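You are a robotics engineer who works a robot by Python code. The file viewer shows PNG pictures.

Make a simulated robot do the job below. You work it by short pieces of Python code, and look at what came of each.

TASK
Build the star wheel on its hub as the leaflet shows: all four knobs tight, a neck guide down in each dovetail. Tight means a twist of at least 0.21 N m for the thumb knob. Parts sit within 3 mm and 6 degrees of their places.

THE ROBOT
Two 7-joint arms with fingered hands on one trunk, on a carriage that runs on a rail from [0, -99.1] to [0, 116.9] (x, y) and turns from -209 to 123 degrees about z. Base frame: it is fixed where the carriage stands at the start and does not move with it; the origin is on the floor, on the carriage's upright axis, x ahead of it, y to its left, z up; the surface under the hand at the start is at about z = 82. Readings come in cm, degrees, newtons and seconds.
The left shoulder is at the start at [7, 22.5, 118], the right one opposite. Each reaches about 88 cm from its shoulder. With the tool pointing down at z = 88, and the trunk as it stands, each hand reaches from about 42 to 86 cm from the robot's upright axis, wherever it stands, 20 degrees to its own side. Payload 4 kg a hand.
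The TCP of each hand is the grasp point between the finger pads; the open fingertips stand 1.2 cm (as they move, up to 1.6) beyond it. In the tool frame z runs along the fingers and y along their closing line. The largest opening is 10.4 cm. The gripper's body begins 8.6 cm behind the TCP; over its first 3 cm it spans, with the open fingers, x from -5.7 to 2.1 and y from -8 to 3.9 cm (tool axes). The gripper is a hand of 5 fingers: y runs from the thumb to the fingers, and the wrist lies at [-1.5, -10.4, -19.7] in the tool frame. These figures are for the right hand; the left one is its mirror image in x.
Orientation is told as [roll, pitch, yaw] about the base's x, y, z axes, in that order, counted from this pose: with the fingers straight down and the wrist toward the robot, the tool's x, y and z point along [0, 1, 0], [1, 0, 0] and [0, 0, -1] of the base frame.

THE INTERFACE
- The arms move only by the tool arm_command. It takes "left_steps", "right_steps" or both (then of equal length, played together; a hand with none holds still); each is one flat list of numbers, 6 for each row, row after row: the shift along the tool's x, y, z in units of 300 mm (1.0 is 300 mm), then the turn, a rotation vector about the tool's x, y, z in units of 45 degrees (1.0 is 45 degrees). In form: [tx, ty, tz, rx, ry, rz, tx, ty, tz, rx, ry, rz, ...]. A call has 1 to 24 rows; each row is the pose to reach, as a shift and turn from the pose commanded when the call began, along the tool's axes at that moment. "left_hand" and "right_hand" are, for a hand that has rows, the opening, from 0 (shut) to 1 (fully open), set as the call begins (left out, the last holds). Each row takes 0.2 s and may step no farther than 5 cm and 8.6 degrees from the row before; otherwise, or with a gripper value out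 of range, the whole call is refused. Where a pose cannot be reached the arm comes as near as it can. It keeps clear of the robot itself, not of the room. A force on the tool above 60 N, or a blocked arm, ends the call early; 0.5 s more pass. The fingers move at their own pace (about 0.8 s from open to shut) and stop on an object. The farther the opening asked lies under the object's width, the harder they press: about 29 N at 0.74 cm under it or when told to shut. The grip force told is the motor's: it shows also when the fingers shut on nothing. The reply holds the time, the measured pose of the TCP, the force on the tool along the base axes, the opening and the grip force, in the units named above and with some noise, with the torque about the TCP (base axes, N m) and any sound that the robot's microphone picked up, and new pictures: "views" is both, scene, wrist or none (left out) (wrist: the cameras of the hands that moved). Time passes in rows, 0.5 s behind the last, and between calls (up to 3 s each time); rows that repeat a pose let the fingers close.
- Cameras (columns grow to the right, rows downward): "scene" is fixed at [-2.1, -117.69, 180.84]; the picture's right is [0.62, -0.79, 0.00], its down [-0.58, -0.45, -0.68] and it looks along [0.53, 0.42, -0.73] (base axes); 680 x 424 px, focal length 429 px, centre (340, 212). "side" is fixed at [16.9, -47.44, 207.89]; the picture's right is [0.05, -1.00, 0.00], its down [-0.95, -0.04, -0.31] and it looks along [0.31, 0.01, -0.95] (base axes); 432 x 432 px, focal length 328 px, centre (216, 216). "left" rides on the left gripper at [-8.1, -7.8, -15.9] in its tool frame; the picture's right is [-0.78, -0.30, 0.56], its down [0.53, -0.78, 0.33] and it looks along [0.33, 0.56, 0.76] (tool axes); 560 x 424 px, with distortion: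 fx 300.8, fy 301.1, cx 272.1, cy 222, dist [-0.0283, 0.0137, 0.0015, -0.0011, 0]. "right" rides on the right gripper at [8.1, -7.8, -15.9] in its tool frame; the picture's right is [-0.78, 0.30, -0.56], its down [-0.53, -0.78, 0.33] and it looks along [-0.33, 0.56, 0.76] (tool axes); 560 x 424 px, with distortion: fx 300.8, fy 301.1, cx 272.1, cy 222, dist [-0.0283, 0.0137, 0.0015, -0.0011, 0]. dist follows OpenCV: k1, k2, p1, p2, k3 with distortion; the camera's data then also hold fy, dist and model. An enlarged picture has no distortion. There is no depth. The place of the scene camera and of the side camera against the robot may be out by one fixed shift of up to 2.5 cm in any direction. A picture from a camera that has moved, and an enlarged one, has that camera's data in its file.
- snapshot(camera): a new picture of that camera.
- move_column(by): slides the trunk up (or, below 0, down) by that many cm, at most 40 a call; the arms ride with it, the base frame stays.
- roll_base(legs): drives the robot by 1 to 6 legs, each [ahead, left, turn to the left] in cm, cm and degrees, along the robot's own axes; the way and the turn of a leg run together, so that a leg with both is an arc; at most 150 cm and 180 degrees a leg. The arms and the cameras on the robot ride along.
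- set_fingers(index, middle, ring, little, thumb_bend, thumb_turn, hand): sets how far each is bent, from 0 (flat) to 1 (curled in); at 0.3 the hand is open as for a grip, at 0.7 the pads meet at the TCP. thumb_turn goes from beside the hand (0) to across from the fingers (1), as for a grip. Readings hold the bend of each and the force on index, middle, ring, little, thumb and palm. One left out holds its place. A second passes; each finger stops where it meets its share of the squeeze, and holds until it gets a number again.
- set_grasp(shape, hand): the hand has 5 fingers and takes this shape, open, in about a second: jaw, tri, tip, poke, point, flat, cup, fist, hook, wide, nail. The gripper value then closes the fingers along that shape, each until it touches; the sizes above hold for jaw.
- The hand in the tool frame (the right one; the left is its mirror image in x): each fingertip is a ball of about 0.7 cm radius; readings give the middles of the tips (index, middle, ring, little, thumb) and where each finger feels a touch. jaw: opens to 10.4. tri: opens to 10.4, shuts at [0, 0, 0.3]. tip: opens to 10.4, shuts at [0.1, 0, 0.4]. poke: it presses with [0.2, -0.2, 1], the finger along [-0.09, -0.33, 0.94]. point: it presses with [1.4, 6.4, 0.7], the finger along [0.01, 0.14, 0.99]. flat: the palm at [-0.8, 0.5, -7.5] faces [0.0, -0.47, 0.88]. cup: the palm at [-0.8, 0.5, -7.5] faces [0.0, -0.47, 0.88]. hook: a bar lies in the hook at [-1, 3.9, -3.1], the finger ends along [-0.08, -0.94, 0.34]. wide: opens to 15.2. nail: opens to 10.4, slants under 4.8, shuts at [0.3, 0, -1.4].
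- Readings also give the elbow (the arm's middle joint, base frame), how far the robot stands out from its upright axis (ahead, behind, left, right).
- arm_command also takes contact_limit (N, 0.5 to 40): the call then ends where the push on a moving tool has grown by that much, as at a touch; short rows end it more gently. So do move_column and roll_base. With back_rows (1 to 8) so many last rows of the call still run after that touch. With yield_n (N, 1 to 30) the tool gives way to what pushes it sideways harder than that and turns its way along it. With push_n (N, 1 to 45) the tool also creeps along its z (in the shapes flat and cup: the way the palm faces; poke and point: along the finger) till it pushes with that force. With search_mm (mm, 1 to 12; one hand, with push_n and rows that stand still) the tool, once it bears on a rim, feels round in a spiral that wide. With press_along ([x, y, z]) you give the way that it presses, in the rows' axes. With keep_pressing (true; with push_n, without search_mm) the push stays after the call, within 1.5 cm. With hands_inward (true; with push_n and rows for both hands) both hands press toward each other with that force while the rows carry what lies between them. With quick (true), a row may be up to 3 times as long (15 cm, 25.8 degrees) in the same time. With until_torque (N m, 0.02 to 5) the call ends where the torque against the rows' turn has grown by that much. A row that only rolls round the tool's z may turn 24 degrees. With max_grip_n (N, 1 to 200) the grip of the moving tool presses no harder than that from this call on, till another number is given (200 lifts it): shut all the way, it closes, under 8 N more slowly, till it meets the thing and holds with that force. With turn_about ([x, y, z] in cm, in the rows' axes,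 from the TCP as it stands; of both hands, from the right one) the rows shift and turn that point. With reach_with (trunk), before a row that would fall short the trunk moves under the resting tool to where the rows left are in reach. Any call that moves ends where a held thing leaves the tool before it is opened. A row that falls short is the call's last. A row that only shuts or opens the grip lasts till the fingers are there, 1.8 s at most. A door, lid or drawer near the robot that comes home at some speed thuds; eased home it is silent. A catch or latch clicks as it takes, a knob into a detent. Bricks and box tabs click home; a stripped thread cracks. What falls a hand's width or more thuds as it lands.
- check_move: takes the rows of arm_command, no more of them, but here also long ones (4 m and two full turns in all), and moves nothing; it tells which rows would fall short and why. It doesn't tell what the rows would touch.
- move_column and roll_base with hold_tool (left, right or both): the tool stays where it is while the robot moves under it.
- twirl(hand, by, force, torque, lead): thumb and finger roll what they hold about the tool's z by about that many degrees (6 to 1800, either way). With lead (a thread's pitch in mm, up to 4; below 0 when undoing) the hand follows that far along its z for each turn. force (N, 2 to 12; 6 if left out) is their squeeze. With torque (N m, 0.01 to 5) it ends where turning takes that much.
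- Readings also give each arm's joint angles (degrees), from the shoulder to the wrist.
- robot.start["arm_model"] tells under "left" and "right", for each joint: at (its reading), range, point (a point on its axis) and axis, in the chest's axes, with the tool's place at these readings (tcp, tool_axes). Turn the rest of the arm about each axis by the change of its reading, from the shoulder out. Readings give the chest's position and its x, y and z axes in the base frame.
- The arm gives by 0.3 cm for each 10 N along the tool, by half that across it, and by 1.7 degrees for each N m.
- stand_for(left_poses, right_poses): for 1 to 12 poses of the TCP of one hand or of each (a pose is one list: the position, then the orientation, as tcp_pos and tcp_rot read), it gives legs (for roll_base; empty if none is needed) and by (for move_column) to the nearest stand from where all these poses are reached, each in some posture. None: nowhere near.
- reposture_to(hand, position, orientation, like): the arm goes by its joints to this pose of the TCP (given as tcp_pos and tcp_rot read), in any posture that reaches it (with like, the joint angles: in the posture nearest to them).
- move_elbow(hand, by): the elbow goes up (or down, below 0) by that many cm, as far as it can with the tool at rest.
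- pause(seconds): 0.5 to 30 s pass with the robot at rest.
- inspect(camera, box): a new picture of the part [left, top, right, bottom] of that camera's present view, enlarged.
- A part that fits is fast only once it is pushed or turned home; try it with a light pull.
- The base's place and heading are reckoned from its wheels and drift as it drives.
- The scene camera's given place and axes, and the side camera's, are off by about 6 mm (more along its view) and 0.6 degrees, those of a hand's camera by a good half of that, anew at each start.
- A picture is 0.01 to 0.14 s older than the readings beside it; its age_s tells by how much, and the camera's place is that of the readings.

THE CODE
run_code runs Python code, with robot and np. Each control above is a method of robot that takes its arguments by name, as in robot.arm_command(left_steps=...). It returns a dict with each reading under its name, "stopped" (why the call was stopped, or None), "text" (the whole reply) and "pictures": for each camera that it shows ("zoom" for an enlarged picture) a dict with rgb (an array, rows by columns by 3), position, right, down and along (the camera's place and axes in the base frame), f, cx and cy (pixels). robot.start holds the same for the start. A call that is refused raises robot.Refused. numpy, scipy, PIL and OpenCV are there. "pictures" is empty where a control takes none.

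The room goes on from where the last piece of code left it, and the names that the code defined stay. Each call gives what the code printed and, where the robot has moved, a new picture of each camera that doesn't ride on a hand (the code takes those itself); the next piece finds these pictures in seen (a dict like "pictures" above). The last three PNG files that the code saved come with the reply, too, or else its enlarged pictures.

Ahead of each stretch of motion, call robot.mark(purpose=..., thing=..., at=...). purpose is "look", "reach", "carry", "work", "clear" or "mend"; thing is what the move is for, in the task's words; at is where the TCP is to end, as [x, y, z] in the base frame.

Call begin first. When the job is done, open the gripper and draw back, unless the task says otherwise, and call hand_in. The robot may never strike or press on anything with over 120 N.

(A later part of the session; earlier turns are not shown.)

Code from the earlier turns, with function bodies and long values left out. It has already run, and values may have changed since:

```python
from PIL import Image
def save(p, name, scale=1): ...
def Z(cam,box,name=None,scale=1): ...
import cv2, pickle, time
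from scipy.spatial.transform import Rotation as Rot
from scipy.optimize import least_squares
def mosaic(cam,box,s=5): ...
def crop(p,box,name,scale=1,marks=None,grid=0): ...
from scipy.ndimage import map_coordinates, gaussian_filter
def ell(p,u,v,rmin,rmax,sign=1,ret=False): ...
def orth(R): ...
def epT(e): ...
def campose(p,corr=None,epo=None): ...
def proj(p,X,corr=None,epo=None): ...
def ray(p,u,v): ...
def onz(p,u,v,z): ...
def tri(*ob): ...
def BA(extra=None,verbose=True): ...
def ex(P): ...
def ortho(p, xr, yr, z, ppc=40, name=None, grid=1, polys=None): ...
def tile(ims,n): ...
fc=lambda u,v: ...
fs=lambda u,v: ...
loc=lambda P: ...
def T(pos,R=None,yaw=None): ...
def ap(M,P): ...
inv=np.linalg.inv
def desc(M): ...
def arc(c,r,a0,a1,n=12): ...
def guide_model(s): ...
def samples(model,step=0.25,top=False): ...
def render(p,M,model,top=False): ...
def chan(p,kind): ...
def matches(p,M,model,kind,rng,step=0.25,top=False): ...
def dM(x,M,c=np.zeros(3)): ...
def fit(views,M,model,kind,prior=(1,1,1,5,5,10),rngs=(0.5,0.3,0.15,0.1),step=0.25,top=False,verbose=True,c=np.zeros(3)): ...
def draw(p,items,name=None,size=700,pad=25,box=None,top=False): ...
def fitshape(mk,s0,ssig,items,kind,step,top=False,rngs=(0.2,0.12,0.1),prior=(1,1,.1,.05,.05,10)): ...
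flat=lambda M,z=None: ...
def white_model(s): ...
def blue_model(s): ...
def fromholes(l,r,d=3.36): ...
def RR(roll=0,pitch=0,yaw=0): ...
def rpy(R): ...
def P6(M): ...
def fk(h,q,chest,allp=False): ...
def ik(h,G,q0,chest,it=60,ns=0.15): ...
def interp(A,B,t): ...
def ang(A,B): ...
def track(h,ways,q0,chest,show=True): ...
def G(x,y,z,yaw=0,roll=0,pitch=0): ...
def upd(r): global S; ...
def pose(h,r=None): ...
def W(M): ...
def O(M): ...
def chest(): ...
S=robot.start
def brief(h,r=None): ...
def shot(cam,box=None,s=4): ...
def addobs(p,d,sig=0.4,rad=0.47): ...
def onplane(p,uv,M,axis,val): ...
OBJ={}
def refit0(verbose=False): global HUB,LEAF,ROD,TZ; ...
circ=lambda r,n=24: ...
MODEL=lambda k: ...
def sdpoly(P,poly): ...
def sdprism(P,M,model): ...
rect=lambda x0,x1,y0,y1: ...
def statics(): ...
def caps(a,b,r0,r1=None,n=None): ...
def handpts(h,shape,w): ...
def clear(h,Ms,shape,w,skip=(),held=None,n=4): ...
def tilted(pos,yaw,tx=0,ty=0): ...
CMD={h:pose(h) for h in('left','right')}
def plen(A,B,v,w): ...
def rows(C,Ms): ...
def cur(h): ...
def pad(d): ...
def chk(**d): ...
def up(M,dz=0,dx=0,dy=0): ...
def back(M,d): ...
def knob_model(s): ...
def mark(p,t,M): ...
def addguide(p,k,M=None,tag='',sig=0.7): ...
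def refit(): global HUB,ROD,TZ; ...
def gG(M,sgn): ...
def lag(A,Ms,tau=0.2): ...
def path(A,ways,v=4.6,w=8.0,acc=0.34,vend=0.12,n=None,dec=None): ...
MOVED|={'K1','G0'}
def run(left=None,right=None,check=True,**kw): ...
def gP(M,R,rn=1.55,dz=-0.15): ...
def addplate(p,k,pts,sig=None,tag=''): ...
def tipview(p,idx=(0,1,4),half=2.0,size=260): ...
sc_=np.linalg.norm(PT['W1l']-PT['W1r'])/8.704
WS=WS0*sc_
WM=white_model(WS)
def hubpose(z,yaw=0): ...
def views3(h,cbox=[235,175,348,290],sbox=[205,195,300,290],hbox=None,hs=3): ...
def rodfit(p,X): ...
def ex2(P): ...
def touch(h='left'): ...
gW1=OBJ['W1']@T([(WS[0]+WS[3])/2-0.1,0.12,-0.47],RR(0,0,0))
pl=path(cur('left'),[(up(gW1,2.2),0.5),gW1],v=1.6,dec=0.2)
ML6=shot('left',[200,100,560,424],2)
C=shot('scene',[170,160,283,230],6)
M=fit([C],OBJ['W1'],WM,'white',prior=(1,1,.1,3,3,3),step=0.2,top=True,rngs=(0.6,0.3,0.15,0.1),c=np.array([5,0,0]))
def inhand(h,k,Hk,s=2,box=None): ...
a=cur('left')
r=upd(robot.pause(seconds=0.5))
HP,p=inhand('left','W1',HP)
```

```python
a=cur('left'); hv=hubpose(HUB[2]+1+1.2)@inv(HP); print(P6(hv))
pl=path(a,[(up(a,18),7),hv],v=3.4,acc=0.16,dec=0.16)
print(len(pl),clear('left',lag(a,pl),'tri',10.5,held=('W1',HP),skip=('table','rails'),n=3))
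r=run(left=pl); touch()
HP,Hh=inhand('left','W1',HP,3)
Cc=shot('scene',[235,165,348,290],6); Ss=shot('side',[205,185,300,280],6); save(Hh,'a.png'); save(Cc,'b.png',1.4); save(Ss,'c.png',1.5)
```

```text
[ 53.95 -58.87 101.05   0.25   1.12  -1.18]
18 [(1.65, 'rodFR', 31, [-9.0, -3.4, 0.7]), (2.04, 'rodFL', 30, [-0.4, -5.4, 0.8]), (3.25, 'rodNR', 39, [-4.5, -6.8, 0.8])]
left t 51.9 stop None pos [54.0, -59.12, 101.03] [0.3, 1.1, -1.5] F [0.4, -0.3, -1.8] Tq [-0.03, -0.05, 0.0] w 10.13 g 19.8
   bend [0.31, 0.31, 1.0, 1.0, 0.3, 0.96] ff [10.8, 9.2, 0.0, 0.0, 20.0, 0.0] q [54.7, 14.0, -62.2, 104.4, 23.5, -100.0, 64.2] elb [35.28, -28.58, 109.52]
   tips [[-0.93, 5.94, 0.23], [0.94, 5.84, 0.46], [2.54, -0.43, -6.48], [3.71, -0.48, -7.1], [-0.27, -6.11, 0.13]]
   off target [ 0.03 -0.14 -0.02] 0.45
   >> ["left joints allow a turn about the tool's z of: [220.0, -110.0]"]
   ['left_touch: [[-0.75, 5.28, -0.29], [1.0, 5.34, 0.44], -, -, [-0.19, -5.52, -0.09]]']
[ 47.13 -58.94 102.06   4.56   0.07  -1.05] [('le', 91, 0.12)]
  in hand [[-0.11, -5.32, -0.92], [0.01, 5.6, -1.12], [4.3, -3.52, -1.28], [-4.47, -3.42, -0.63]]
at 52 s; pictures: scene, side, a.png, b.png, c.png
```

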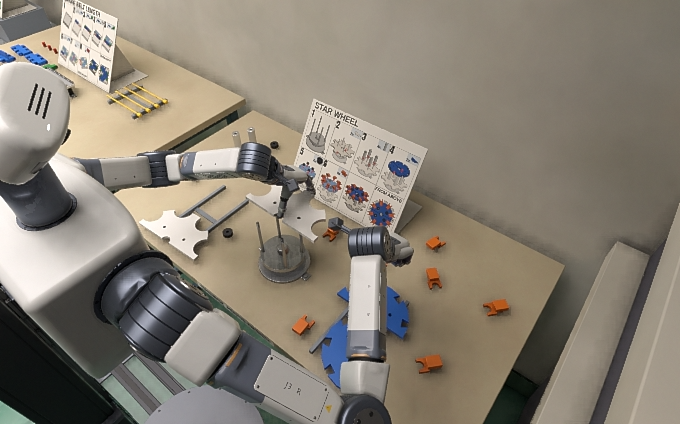

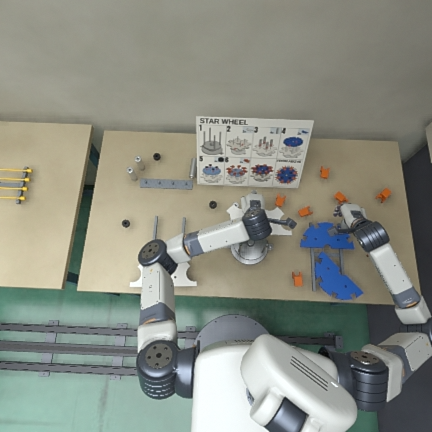

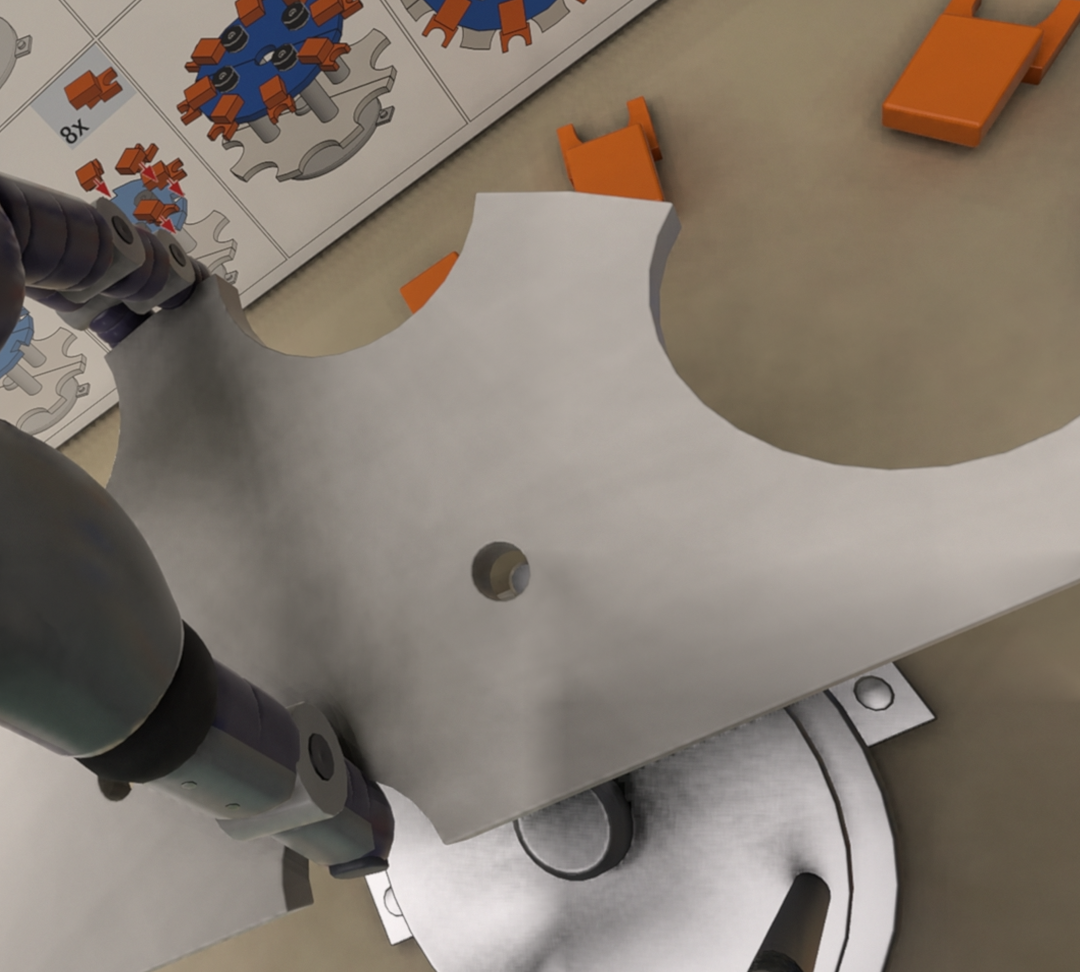

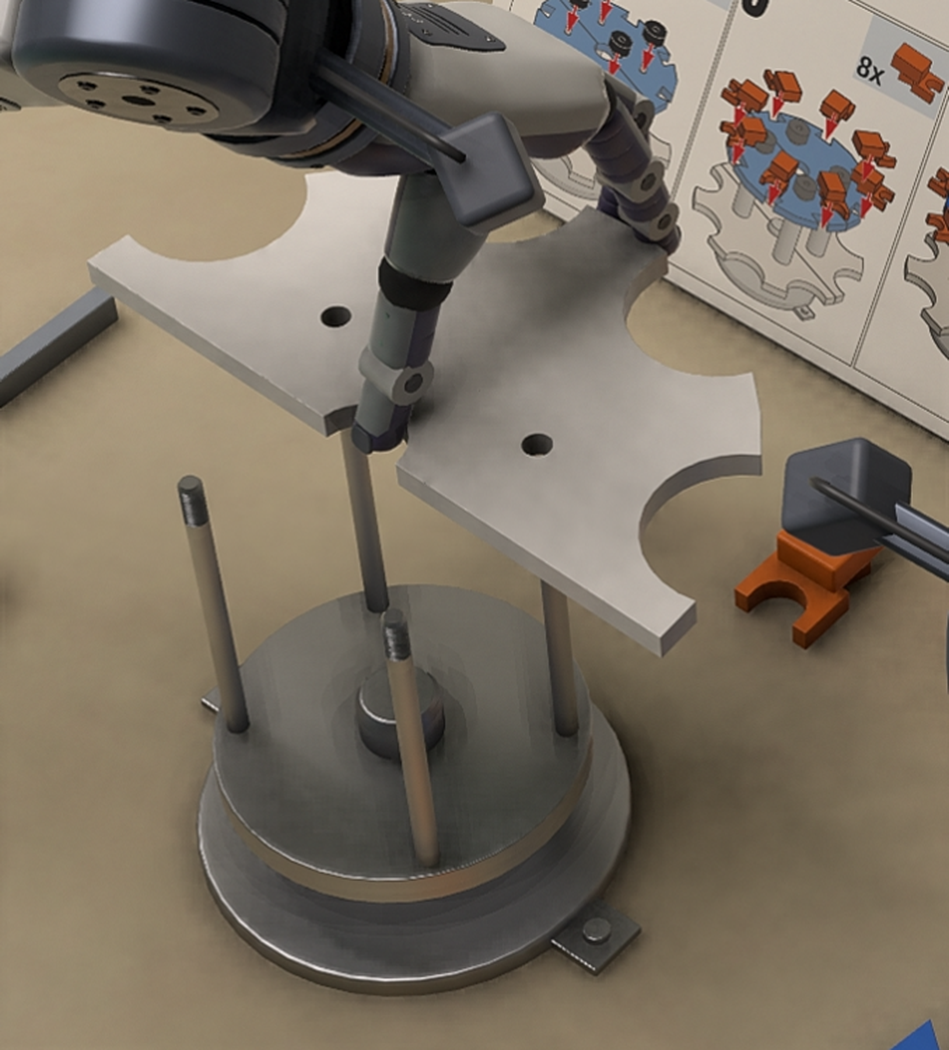

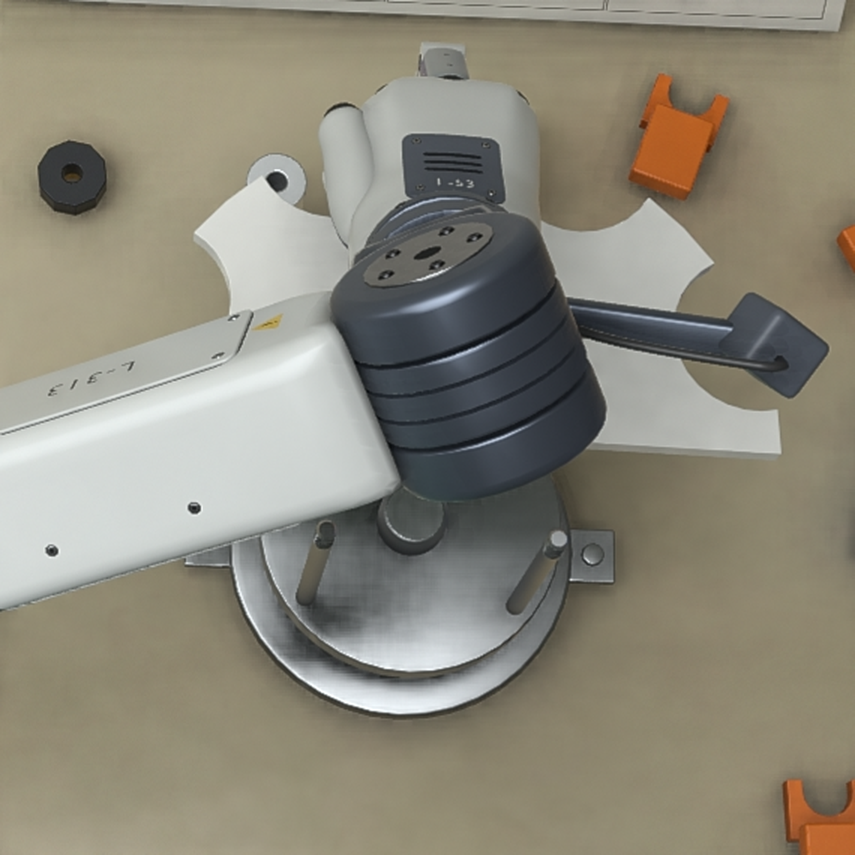

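```python
def hidden(p,M,model,P):
    # is model point P hidden by the prism itself (first prism only)
    t=ap(inv(M),campose(p)[1]); poly,z0,z1=model[0]; out=np.zeros(len(P),bool)
    for f in(0.15,0.5,0.85,1.0):
        z=z0+f*(z1-z0); k=(z-P[:,2])/(t[2]-P[:,2]); Q=P+k[:,None]*(t-P); out|=(k>1e-4)&(sdpoly(Q[:,:2],poly)<-0.005)
    return out
def edgepts(k):
    mod=MODEL(k); P,D=samples(mod,0.2); m=D[:,2]==0; P,D=P[m],D[m]
    for s in(1,-1):
        a=np.linspace(0,2*np.pi,30,endpoint=False); P=np.vstack([P,np.c_[HX+HR*np.cos(a),s*HY+HR*np.sin(a),0*a]]); D=np.vstack([D,np.c_[-np.sin(a),np.cos(a),0*a]])
    return P,D
HY=4.352*sc_; HX=3.36*sc_; HR=0.485
def anymatch(p,M,P,D,rng,thr=2.0):
    if 'f32' not in p: p['f32']=cv2.GaussianBlur(p['rgb'].astype(np.float32),(0,0),0.6)
    u=proj(p,ap(M,P)); d=proj(p,ap(M,P+0.01*D))-u; d/=np.linalg.norm(d,axis=1)[:,None]+1e-12; n=np.c_[-d[:,1],d[:,0]]
    H_,W_=p['rgb'].shape[:2]; idx=np.where((u[:,0]>rng+4)&(u[:,0]<W_-rng-4)&(u[:,1]>rng+4)&(u[:,1]<H_-rng-4))[0]; u=u[idx]; n=n[idx]; d=d[idx]
    ts=np.arange(-rng-2,rng+2.01,0.2); g=0
    for c in range(3):
        s=0
        for o in(-1,0,1):
            Q=u[:,None]+ts[None,:,None]*n[:,None]+o*d[:,None]; s=s+map_coordinates(p['f32'][...,c],[Q[...,1]-0.5,Q[...,0]-0.5],order=1)/3
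        g=g+(np.gradient(gaussian_filter(s,(0,3)),axis=1)*5)**2
    g=np.sqrt(g/3); pk=np.zeros_like(g); pk[:,10:-10]=(g[:,10:-10]>=g[:,9:-11])&(g[:,10:-10]>g[:,11:-9])
    sc=pk*(g>thr)*np.sqrt(g)*np.exp(-0.5*(ts/(0.6*rng))**2); k=sc.argmax(1); good=sc.max(1)>0
    return idx[good],(u+ts[k][:,None]*n)[good],n[good]
def pfit(views,M,k,prior=(.5,.5,.5,2,2,2),rngs=(0.3,0.2,0.12,0.08,0.06),verbose=True):
    P,D=edgepts(k); M0=M.copy(); x=np.zeros(6); sg=np.r_[prior[:3],np.radians(prior[3:])]; c=np.array([5,0,0.])
    for rg in rngs:
        ms=[]
        for p in views:
            ppc=p['f']/np.linalg.norm(campose(p)[1]-M[:3,3]); vis=np.where(~hidden(p,M,MODEL(k),P))[0]; i,q,n=anymatch(p,M,P[vis],D[vis],max(2,rg*ppc)); ms.append((p,ppc,vis[i],q,n))
        def res(x):
            N=dM(x,M0,c); return np.concatenate([((proj(p,ap(N,P[i]))-q)*n).sum(1)/max(0.4,0.012*ppc) for p,ppc,i,q,n in ms if len(i)]+[x/sg])
        x=least_squares(res,x,loss='cauchy',f_scale=1+rg*8,x_scale=sg).x; M=dM(x,M0,c)
    if verbose: print(desc(M),[(p['cam'][:2],len(i),round(float(np.median(np.abs(((proj(p,ap(M,P[i]))-q)*n).sum(1)))/ppc*10),2)) for p,ppc,i,q,n in ms if len(i)],'holes',ap(M,[[HX,HY,0],[HX,-HY,0]]).round(2).tolist())
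    return M
def inhand(h,k,Hk,s=3,box=None):
    p=shot(h,box or ([200,100,560,424] if h=='left' else [0,100,350,424]),s); M=pfit([p],W(pose(h))@Hk,k,rngs=(0.6,0.4,0.25,0.15,0.1,0.06))
    Hk=inv(W(pose(h)))@M; print('  in hand',ap(Hk,[[1.55,0,0],[12.47 if k[0]=='W' else 10.4,0,0],[3.4,4.4,0],[3.4,-4.4,0]]).round(2).tolist()); return Hk,p
M0=hubpose(HUB[2]+2.2)
Mh=pfit([Hh],M0,'W1'); Mc=pfit([Cc],M0,'W1'); Mcs=pfit([Cc,Ss],M0,'W1'); Ma=pfit([Hh,Cc,Ss],M0,'W1')
print(ap(hubpose(0),[[HX,HY,0],[HX,-HY,0]]),ROD)
def overlay(p,curves,box,size=600):
    box=[int(b) for b in box]; k=size/max(box[2]-box[0],box[3]-box[1]); a=crop(p,box,None,k).copy()
    for C in curves: cv2.polylines(a,[(((proj(p,C)-box[:2])*k-0.5)*8).astype(np.int32)],True,(0,255,0),1,cv2.LINE_AA,3)
    return a
ring=lambda X,r:np.c_[circ(r)+X[:2],np.full(24,X[2])]
cs=[ap(Mh,ring(np.array([HX,s*HY,0]),HR)) for s in(1,-1)]+[ring(ROD[k],0.3) for k in ROD]
u=proj(Hh,ROD['FR']); v=proj(Cc,ap(Mh,[HX,-HY,0]))
Image.fromarray(np.hstack([overlay(Hh,cs,[u[0]-70,u[1]-60,u[0]+50,u[1]+60]),overlay(Cc,cs,[v[0]-40,v[1]-40,v[0]+40,v[1]+40])])).save('a.png')
```

```text
[ 47.17 -58.9  101.34  -0.08   0.01  -1.3 ] [('le', 364, 0.07)] holes [[50.66, -54.58, 101.33], [50.46, -63.36, 101.34]]
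[ 47.08 -58.79 101.     0.02  -0.11  -1.05] [('sc', 593, 0.17)] holes [[50.55, -54.46, 101.01], [50.39, -63.25, 101.01]]
[ 46.9  -58.98 101.29  -0.21   0.01  -1.16] [('sc', 592, 0.17), ('si', 318, 0.11)] holes [[50.38, -54.66, 101.27], [50.2, -63.44, 101.3]]
[ 47.18 -58.7  100.86  -0.01  -0.26  -1.15] [('le', 194, 0.15), ('sc', 590, 0.16), ('si', 175, 0.63)] holes [[50.65, -54.38, 100.87], [50.48, -63.16, 100.87]]
[[ 50.401 -54.576   0.   ]
 [ 50.382 -63.36    0.   ]] {'FL': array([ 50.398, -54.587,  99.191]), 'NL': array([ 43.607, -54.538,  99.131]), 'FR': array([ 50.386, -63.368,  99.157]), 'NR': array([ 43.612, -63.349,  99.22 ])}
at 52 s; pictures: a.png
```

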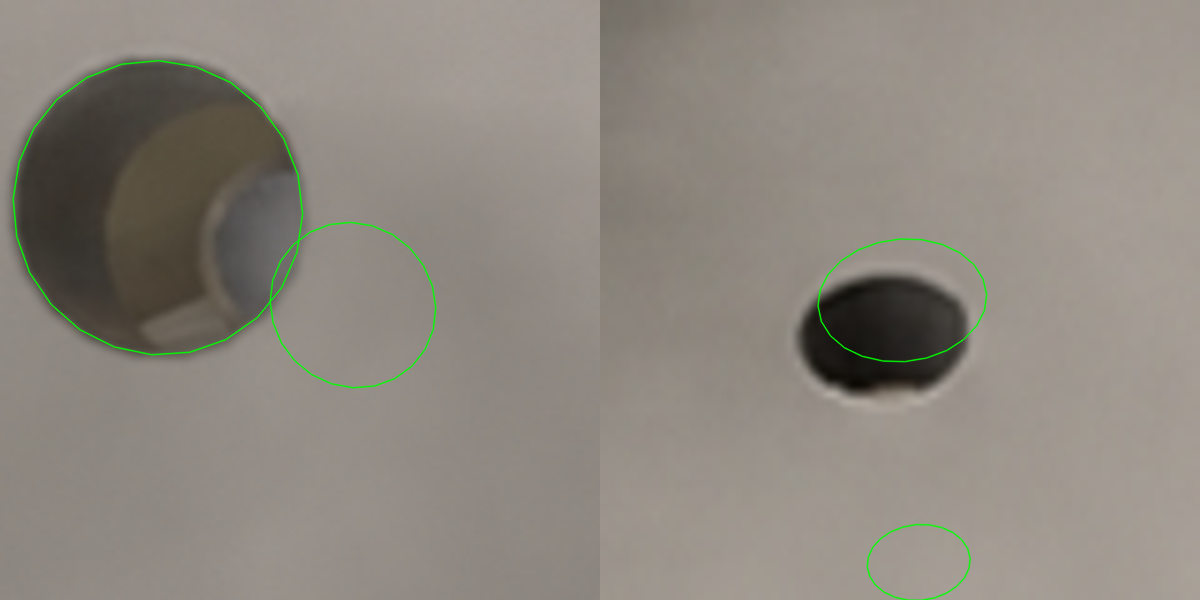

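```python
FLZ=HUB[2]-12.0
Mp=Mcs.copy(); Mp[:3,:3]=interp(Mcs,Mh,0.5)[:3,:3]
def aim(h,Mnow,Mgoal):
    # tool command that takes the thing from its seen pose to the goal
    return Mgoal@inv(Mnow)@W(pose(h))
a=cur('left'); e1=aim('left',Mp,hubpose(HUB[2]+1.5)); e2=aim('left',Mp,hubpose(FLZ+2.7))
print(P6(a),P6(W(pose('left'))),P6(e1),P6(e2))
pl=[interp(a,e1,0.6),e1]+[interp(e1,e2,t) for t in np.r_[np.array([0.25,0.5,0.8,1.2,1.7])/(e1[2,3]-e2[2,3]),np.linspace(0.25,1,8)]]
mark('carry','far white half plate',e2)
r=run(left=pl,contact_limit=5); touch()
Cc=shot('scene',[235,190,348,300],6); save(Cc,'b.png',1.4)
HP,Hh=inhand('left','W1',inv(aim('left',Mp,Mp))@Mp); save(Hh,'a.png')
```

```text
[ 53.96 -58.92 101.04   0.27   1.11  -1.34] [ 53.98 -59.01 101.03   0.3    1.1   -1.63] [ 54.08 -58.86 100.42   0.44   1.09  -0.52] [ 54.08 -58.86  89.62   0.44   1.09  -0.52]
left t 54.4 stop stopped in row 9 (left hand): the force on the tool changed by as much as was asked; the commanded pose now lies on the row's line, as far along as the tool got pos [54.07, -58.86, 98.24] [0.5, 1.5, -0.5] F [1.9, -0.4, -2.4] Tq [-0.01, -0.08, -0.08] w 10.14 g 20.3
   bend [0.31, 0.31, 1.0, 1.0, 0.3, 0.96] ff [11.1, 9.7, 0.0, 0.0, 19.0, 0.0] q [52.2, 14.2, -63.6, 103.0, 21.1, -97.8, 64.9] elb [34.07, -28.61, 108.26]
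   tips [[-0.78, 5.9, 0.3], [1.0, 5.72, 0.43], [2.54, -0.43, -6.48], [3.71, -0.48, -7.1], [-0.27, -6.11, 0.13]]
   off target [-0.03  0.1   8.62] 0.43
   >> ["left joints allow a turn about the tool's z of: [220.0, -30.0]", "stopped in row 9 (left hand): the force on the tool changed by as much as was asked; the commanded pose now lies on the row's line, as far along as the tool got"]
   ['left_touch: [[-0.86, 5.32, -0.3], [1.08, 5.29, 0.37], -, -, [-0.32, -5.54, -0.08]]']
[ 46.98 -59.3  100.69  -0.45  -2.6    0.08] [('le', 139, 0.16)] holes [[50.36, -54.9, 100.81], [50.37, -63.68, 100.88]]
  in hand [[-0.58, -5.58, -2.38], [-0.44, 5.31, -3.16], [3.84, -3.79, -2.44], [-4.96, -3.68, -2.59]]
at 54 s; pictures: scene, side, b.png, a.png
```

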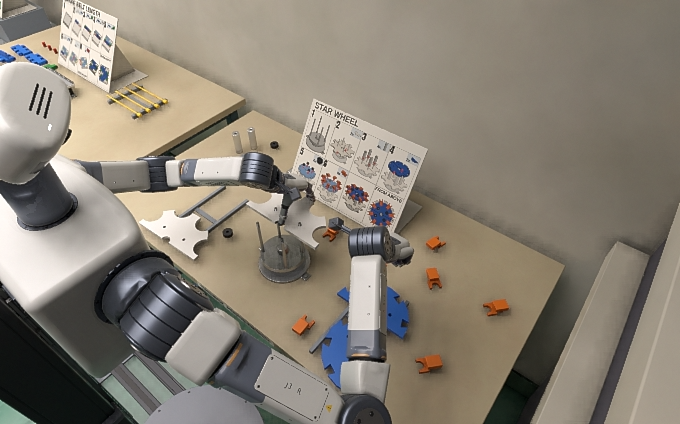

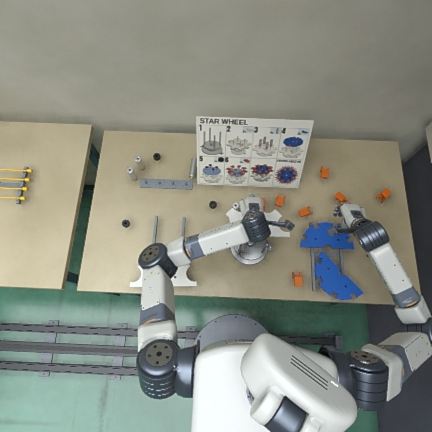

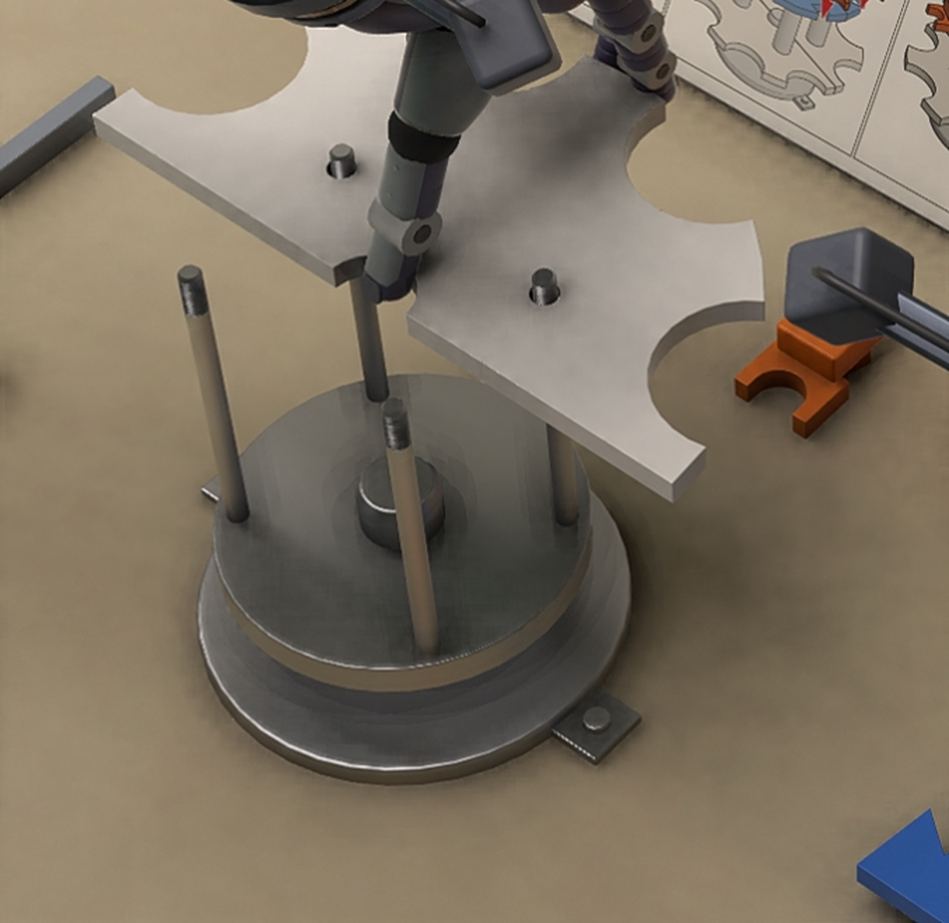

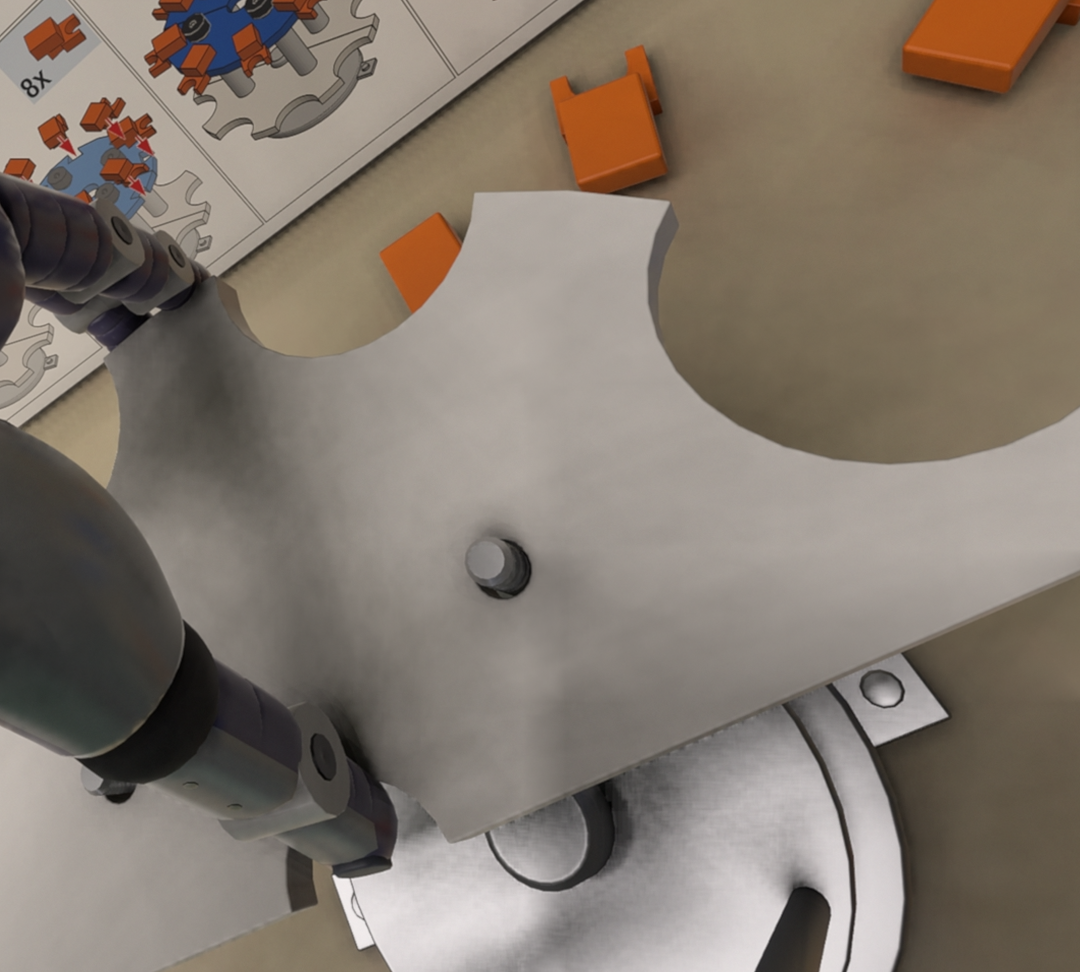

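```python
HP=inv(e1)@hubpose(HUB[2]+1.5)
a=cur('left'); e3=up(e2,0,0.12,0)
pl=[interp(up(a,0,0.1),e3,t) for t in np.r_[0.04,0.1,np.linspace(0.2,1,9)]]
r=run(left=pl,contact_limit=8); touch()
Cc=shot('scene',[235,190,348,300],6); save(Cc,'b.png',1.4)
Mc=pfit([Cc],W(pose('left'))@HP,'W1',prior=(.1,.1,.5,2,2,1))
Hh=shot('left',[200,100,560,424],2); save(Hh,'a.png',1.3)
```

```text
left t 58.4 stop None pos [54.15, -59.01, 89.41] [0.3, 1.1, -0.4] F [-0.3, -0.6, -1.6] Tq [-0.01, -0.05, 0.03] w 10.14 g 20.2
   bend [0.31, 0.32, 1.0, 1.0, 0.3, 0.96] ff [9.7, 9.3, 0.0, 0.0, 19.1, 0.0] q [45.6, 15.0, -68.3, 96.4, 14.3, -86.4, 67.3] elb [31.76, -27.99, 105.41]
   tips [[-0.91, 5.79, 0.35], [0.91, 5.67, 0.39], [2.54, -0.43, -6.48], [3.71, -0.48, -7.1], [-0.09, -6.13, 0.07]]
   off target [-0.07 -0.05 -0.21] 0.14
   >> ["left joints allow a turn about the tool's z of: [180.0, -50.0]"]
   ['left_touch: [[-0.85, 5.31, -0.24], [0.86, 5.31, 0.43], -, -, [-0.19, -5.66, 0.04]]']
[ 47.1  -58.95  89.47   2.04  -0.57  -0.21] [('sc', 548, 0.1)] holes [[50.5, -54.58, 89.66], [50.47, -63.36, 89.35]]
at 58 s; pictures: scene, side, b.png, a.png
```

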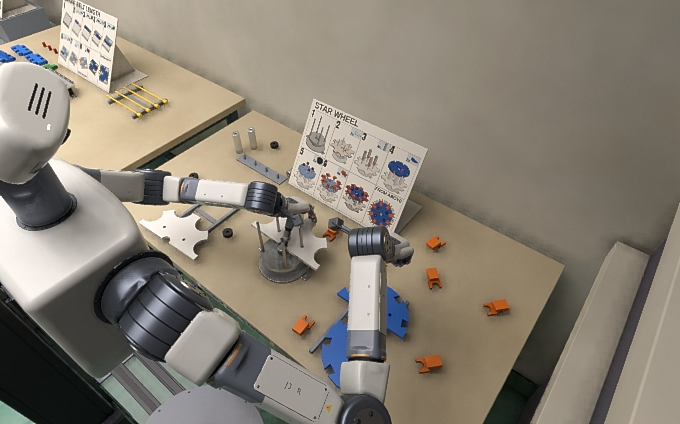

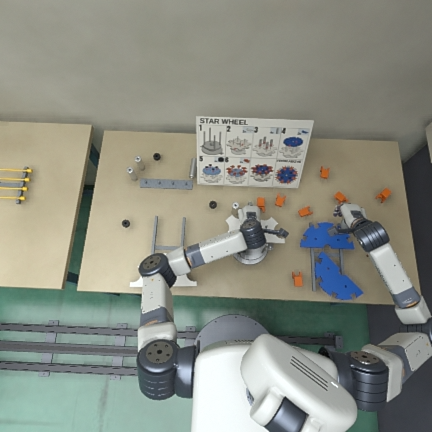

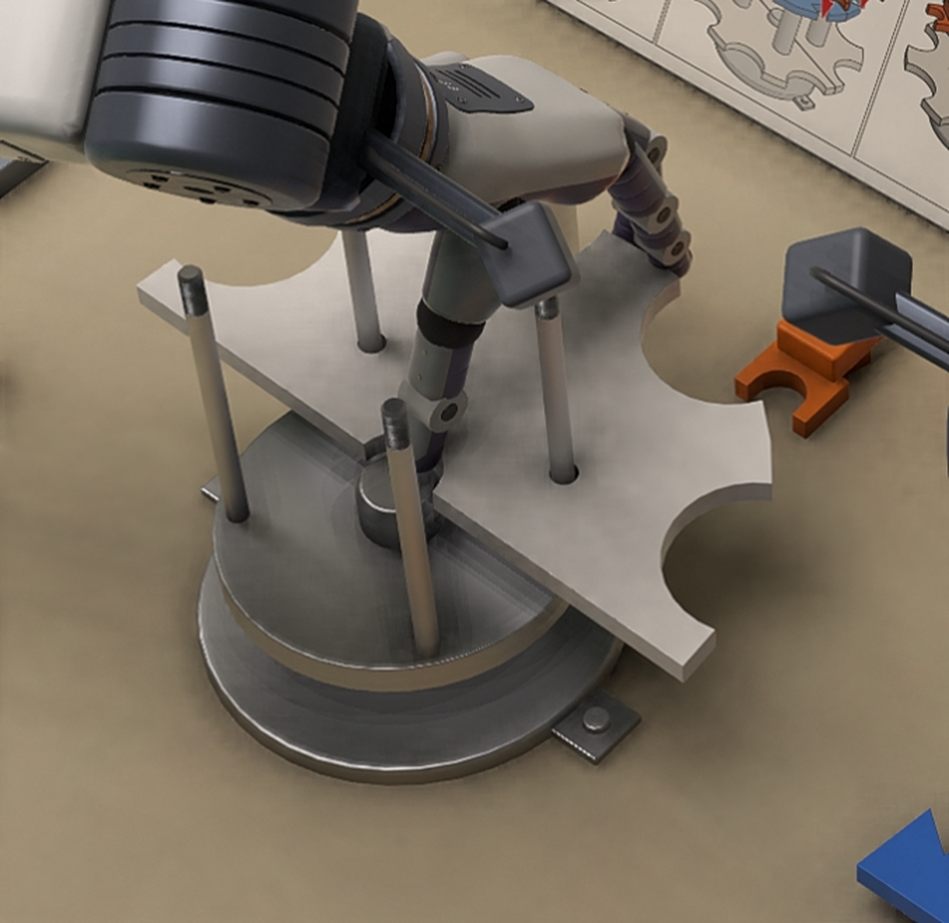

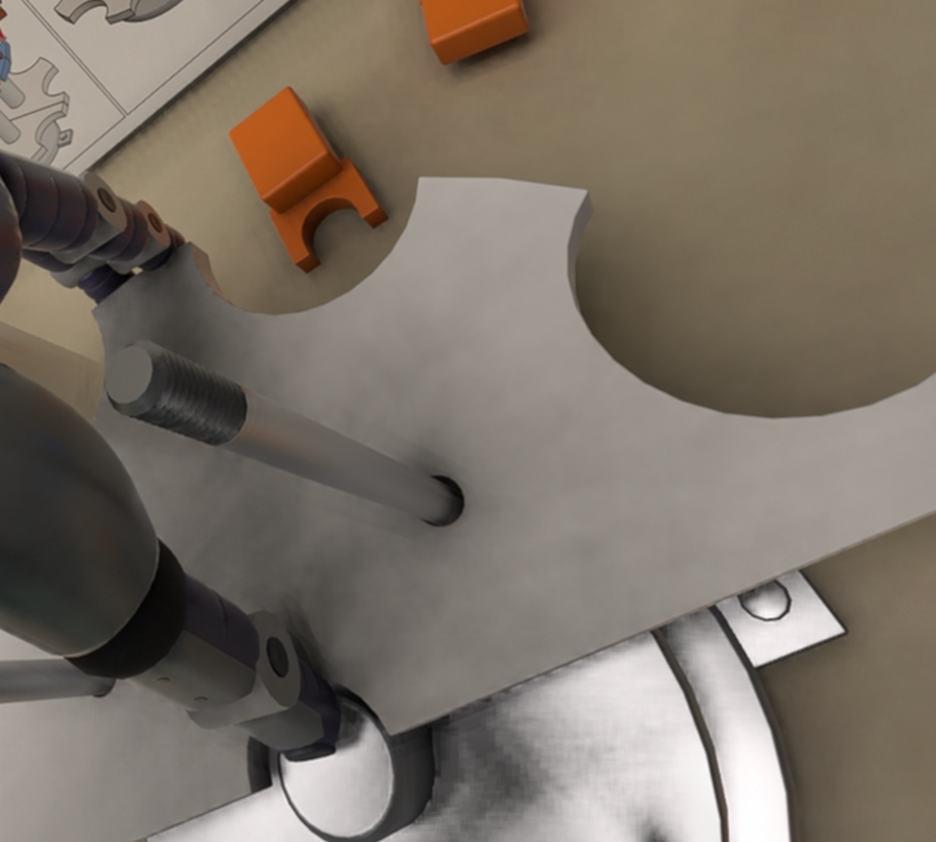

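```python
mark('clear','far white half plate',up(cur('left'),12))
r=upd(robot.set_fingers(index=0.2,middle=0.22,thumb_bend=0.2,thumb_turn=0.975,hand='left')); brief('left'); print([l for l in r['text'].split('\n') if 'sound' in l or 'heard' in l])
Hh=shot('left',[200,100,560,424],2); save(Hh,'a.png',1.3)
Cc=shot('scene',[235,190,348,300],6); save(Cc,'b.png',1.4)
Mc=pfit([Cc],hubpose(FLZ+1),'W1',prior=(.1,.1,.5,2,2,1),rngs=(0.5,0.3,0.2,0.1,0.06))
```

```text
left t 59.6 stop None pos [54.13, -59.02, 89.4] [0.5, 0.7, -0.4] F [0.0, -0.5, 0.3] Tq [-0.05, -0.02, 0.01] w 12.36 g 0.1
   bend [0.22, 0.22, 1.0, 1.0, 0.28, 0.94] ff [0.1, 0.0, 0.1, 0.0, 0.0, 0.0] q [45.6, 14.9, -68.5, 96.4, 13.8, -86.5, 67.4] elb [31.76, -27.99, 105.41]
   tips [[-0.7, 6.95, -0.14], [1.09, 7.27, 0.09], [2.54, -0.43, -6.48], [3.71, -0.48, -7.1], [-0.43, -6.8, -0.18]]
[]
[ 47.07 -58.92  87.84   0.12  -0.19   0.26] [('sc', 575, 0.1)] holes [[50.45, -54.51, 87.86], [50.49, -63.3, 87.84]]
at 60 s; pictures: scene, side, a.png, b.png
```

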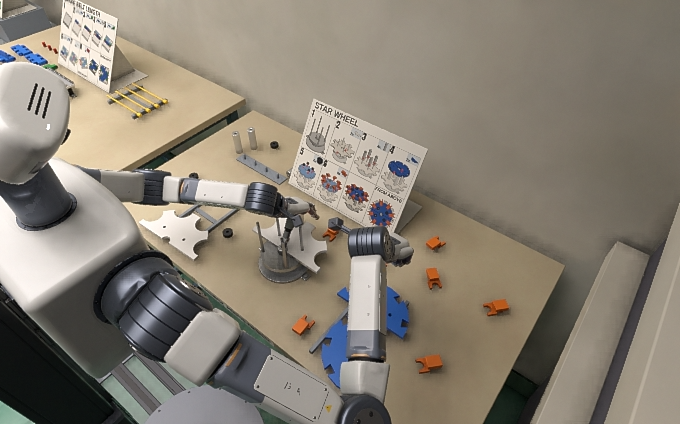

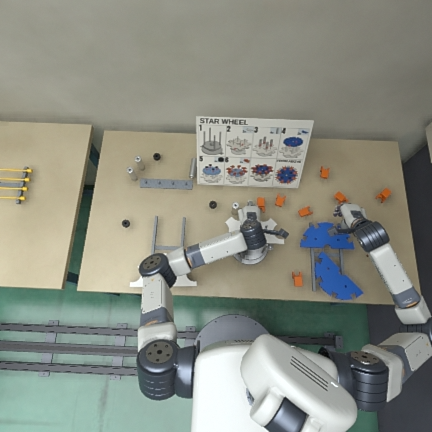

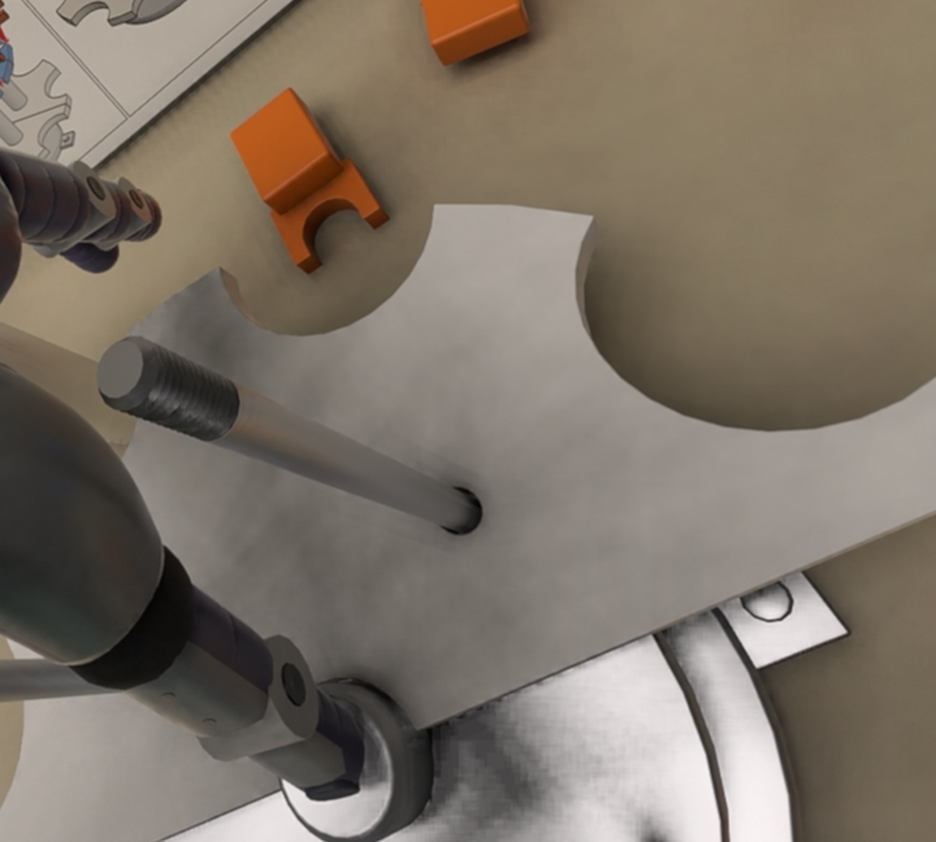

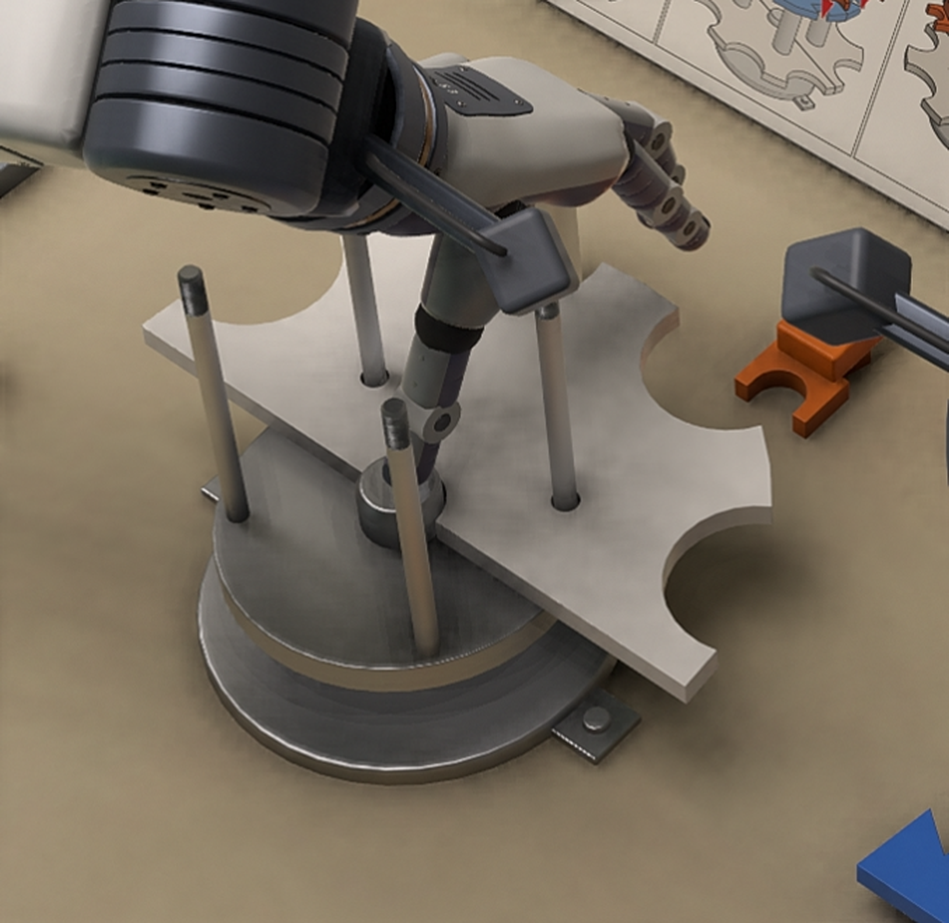

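```python
WTOP=87.92; OBJ['W1']=hubpose(WTOP); OBJ['W1'][:2,3]=[47.05,-58.95]
S1s=shot('side',[125,240,205,295],6); C1=shot('scene',[130,190,243,262],6)
M=pfit([S1s,C1],OBJ['W2'],'W2',prior=(.3,.3,.03,.05,.05,1)); OBJ['W2']=flat(M,84.43); MOVED.add('W2')
gW2=OBJ['W2']@T([(WS[0]+WS[3])/2-0.05,0.05,-0.68],RR(0,-2.5,0)); HP2=inv(gW2)@OBJ['W2']
a=cur('left'); pl=path(a,[(up(a,14.5),4),(up(gW2,17,2,-6),0.5),up(gW2,4)],dec=0.2)
print(len(pl),clear('left',lag(a,pl),'tri',12.5,skip=('table',),n=4))
hv=hubpose(HUB[2]+2.3,180)@inv(HP2)
def turn(M,d): return T(M[:3,3],Rot.from_euler('z',d,degrees=True).as_matrix()@M[:3,:3])
mid=turn(up(gW2,18.5,5,-8),-70); mid2=turn(up(hv,1.5,0,10),50)
p2=path(gW2,[(up(gW2,8),0.5),(mid,0.5),(mid2,0.5),hv],v=3.6,acc=0.2,dec=0.2)
print(len(p2),clear('left',lag(gW2,p2),'tri',10.5,held=('W2',HP2),skip=('table','rails'),n=4))
chk(left=pl[::3]+[gW2]+p2[::3]+[hv,up(hv,-6),up(hv,-12)])
print(clear('left',[up(hv,-z) for z in (0,4,8,11.5)],'tri',10.5,skip=('table','W2'),n=6))
```

```text
[ 29.68 -26.95  84.43  -0.07  -0.02   3.15] [('si', 325, 0.25), ('sc', 667, 0.1)] holes [[32.82, -22.38, 84.43], [33.3, -31.15, 84.44]]
16 [(0.1, 'rodFL', 0, [3.6, -3.3, -11.2]), (0.31, 'hub', 0, [0.0, -7.0, 0.2]), (1.42, 'W1', 0, [-0.7, 7.0, 0.4]), (2.22, 'rodFR', 1, [-0.3, -3.6, -8.4])]
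29 [(1.64, 'rodNL', 51, [0.0, -6.0, 0.2]), (1.69, 'rodNR', 51, [8.5, -1.5, 0.3]), (1.86, 'rodFR', 50, [10.5, -6.9, 0.0]), (2.23, 'rodFL', 46, [7.4, -6.9, 0.0])]
left hand would fall short: row 5 (row 5: joint 4 at its end (1 is at the shoulder); short by 10.7 cm and 1.0 degrees; another posture of the arm reaches the last pose; with reach_with the robot looks for a place from which the rows are in reach)
left fingertips at the last pose, as now bent (base frame): [[33.1, -58.5, 89.3], [32.8, -60.3, 89.0], [40.7, -61.7, 95.3], [40.9, -62.9, 95.9], [46.9, -58.8, 88.8]]
[(-0.87, 'rodNR', 3, [3.7, -2.2, -10.7]), (-0.58, 'hub', 3, [0.0, -6.0, 0.2]), (1.31, 'W1', 3, [0.0, -6.0, 0.2]), (1.99, 'rodFR', 3, [1.5, -6.8, -14.9]), (2.09, 'rodNL', 3, [-0.3, -2.2, -10.7]), (3.8, 'rodFL', 3, [1.5, -6.8, -14.9])]
at 60 s; pictures: scene, side, 324_zoom.png, 325_zoom.png, 326_zoom.png
```

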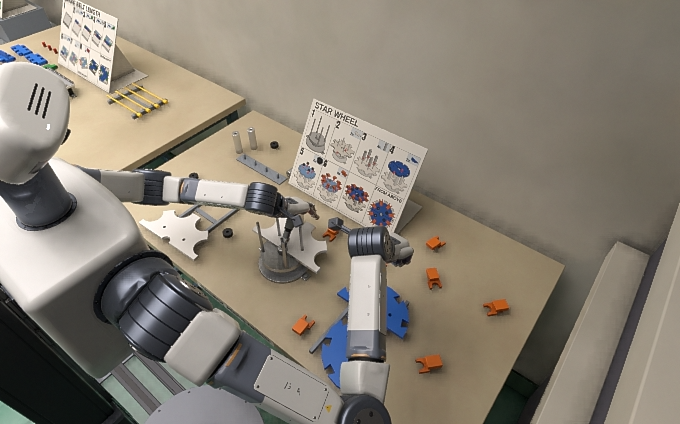

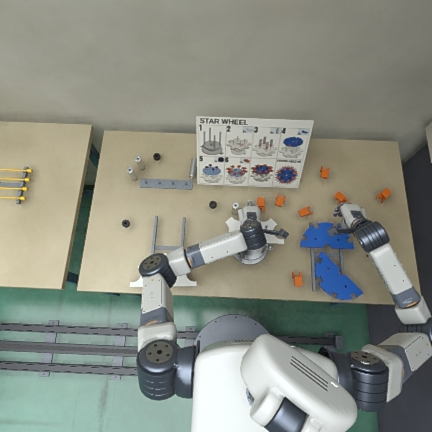

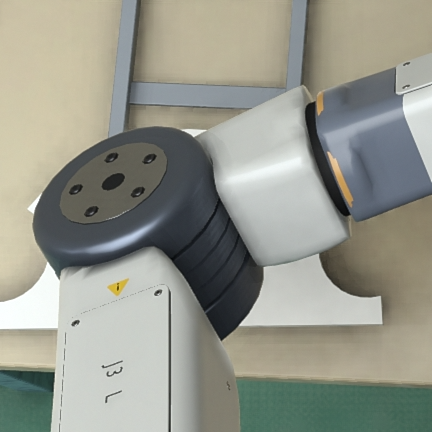

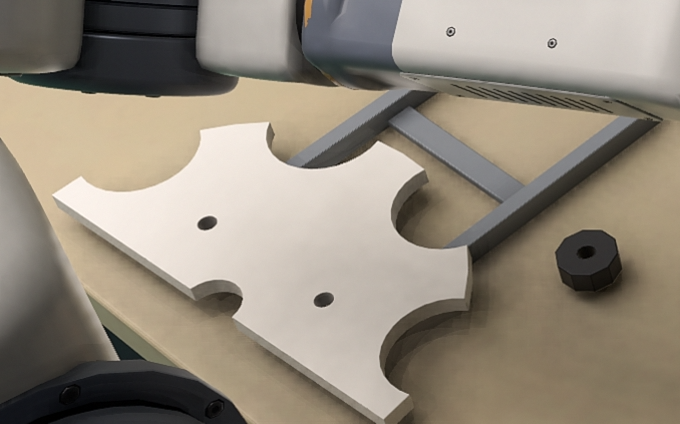

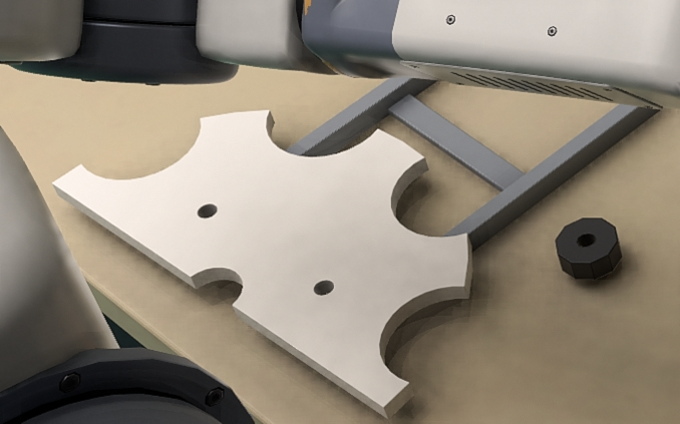

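```python
def column(dz,**kw):
    r=upd(robot.move_column(by=dz,**kw))
    for h in CMD: CMD[h]=pose(h)
    print('column',r['stopped'],r['chest position'],r['left_tcp_pos'],r['right_tcp_pos']); return r
mark('clear','far white half plate',up(cur('left'),9))
column(9)
a=cur('left'); pl=path(a,[(up(a,5.5),0.5),(up(a,5.5,-5,15),0.5),(up(gW2,10,1,-1),0.5),up(gW2,4)],dec=0.2)
print(len(pl),clear('left',lag(a,pl),'tri',12.5,skip=('table',),n=4))
mid=turn(up(gW2,18.5,7,-8),-65); mid2=turn(up(hv,1.5,2,10),50)
p2=path(gW2,[(up(gW2,7),0.5),(mid,0.5),(mid2,0.5),hv],v=3.6,acc=0.2,dec=0.2)
print(len(p2),clear('left',lag(gW2,p2),'tri',10.5,held=('W2',HP2),skip=('table','rails'),n=4))
r=chk(left=pl[::2]+[gW2]+p2[::3]+[hv,up(hv,-6),up(hv,-12)])
```

```text
column None [0.12, -57.49, 137.07] [54.12, -59.03, 98.44] [53.19, -88.89, 107.29]
14 [(2.51, 'W2', 31, [0.0, -7.0, 0.2]), (3.5, 'rodNL', 6, [0.0, -7.0, 0.2]), (3.78, 'rodFR', 0, [-0.3, -6.1, -2.2]), (3.81, 'rodFL', 0, [4.0, -0.2, -3.9])]
28 [(1.73, 'rodNR', 49, [8.7, -0.9, 0.3]), (1.77, 'rodFR', 49, [9.7, -6.9, 0.0]), (2.12, 'rodNL', 50, [0.0, -6.0, 0.2]), (2.14, 'rodFL', 46, [5.0, -6.9, 0.0])]
every row is in reach
left fingertips at the last pose, as now bent (base frame): [[32.8, -58.5, 89.7], [32.8, -60.3, 89.2], [40.8, -61.7, 95.4], [40.9, -62.9, 96.0], [47.0, -58.7, 88.8]]
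at 61 s; pictures: scene, side
```

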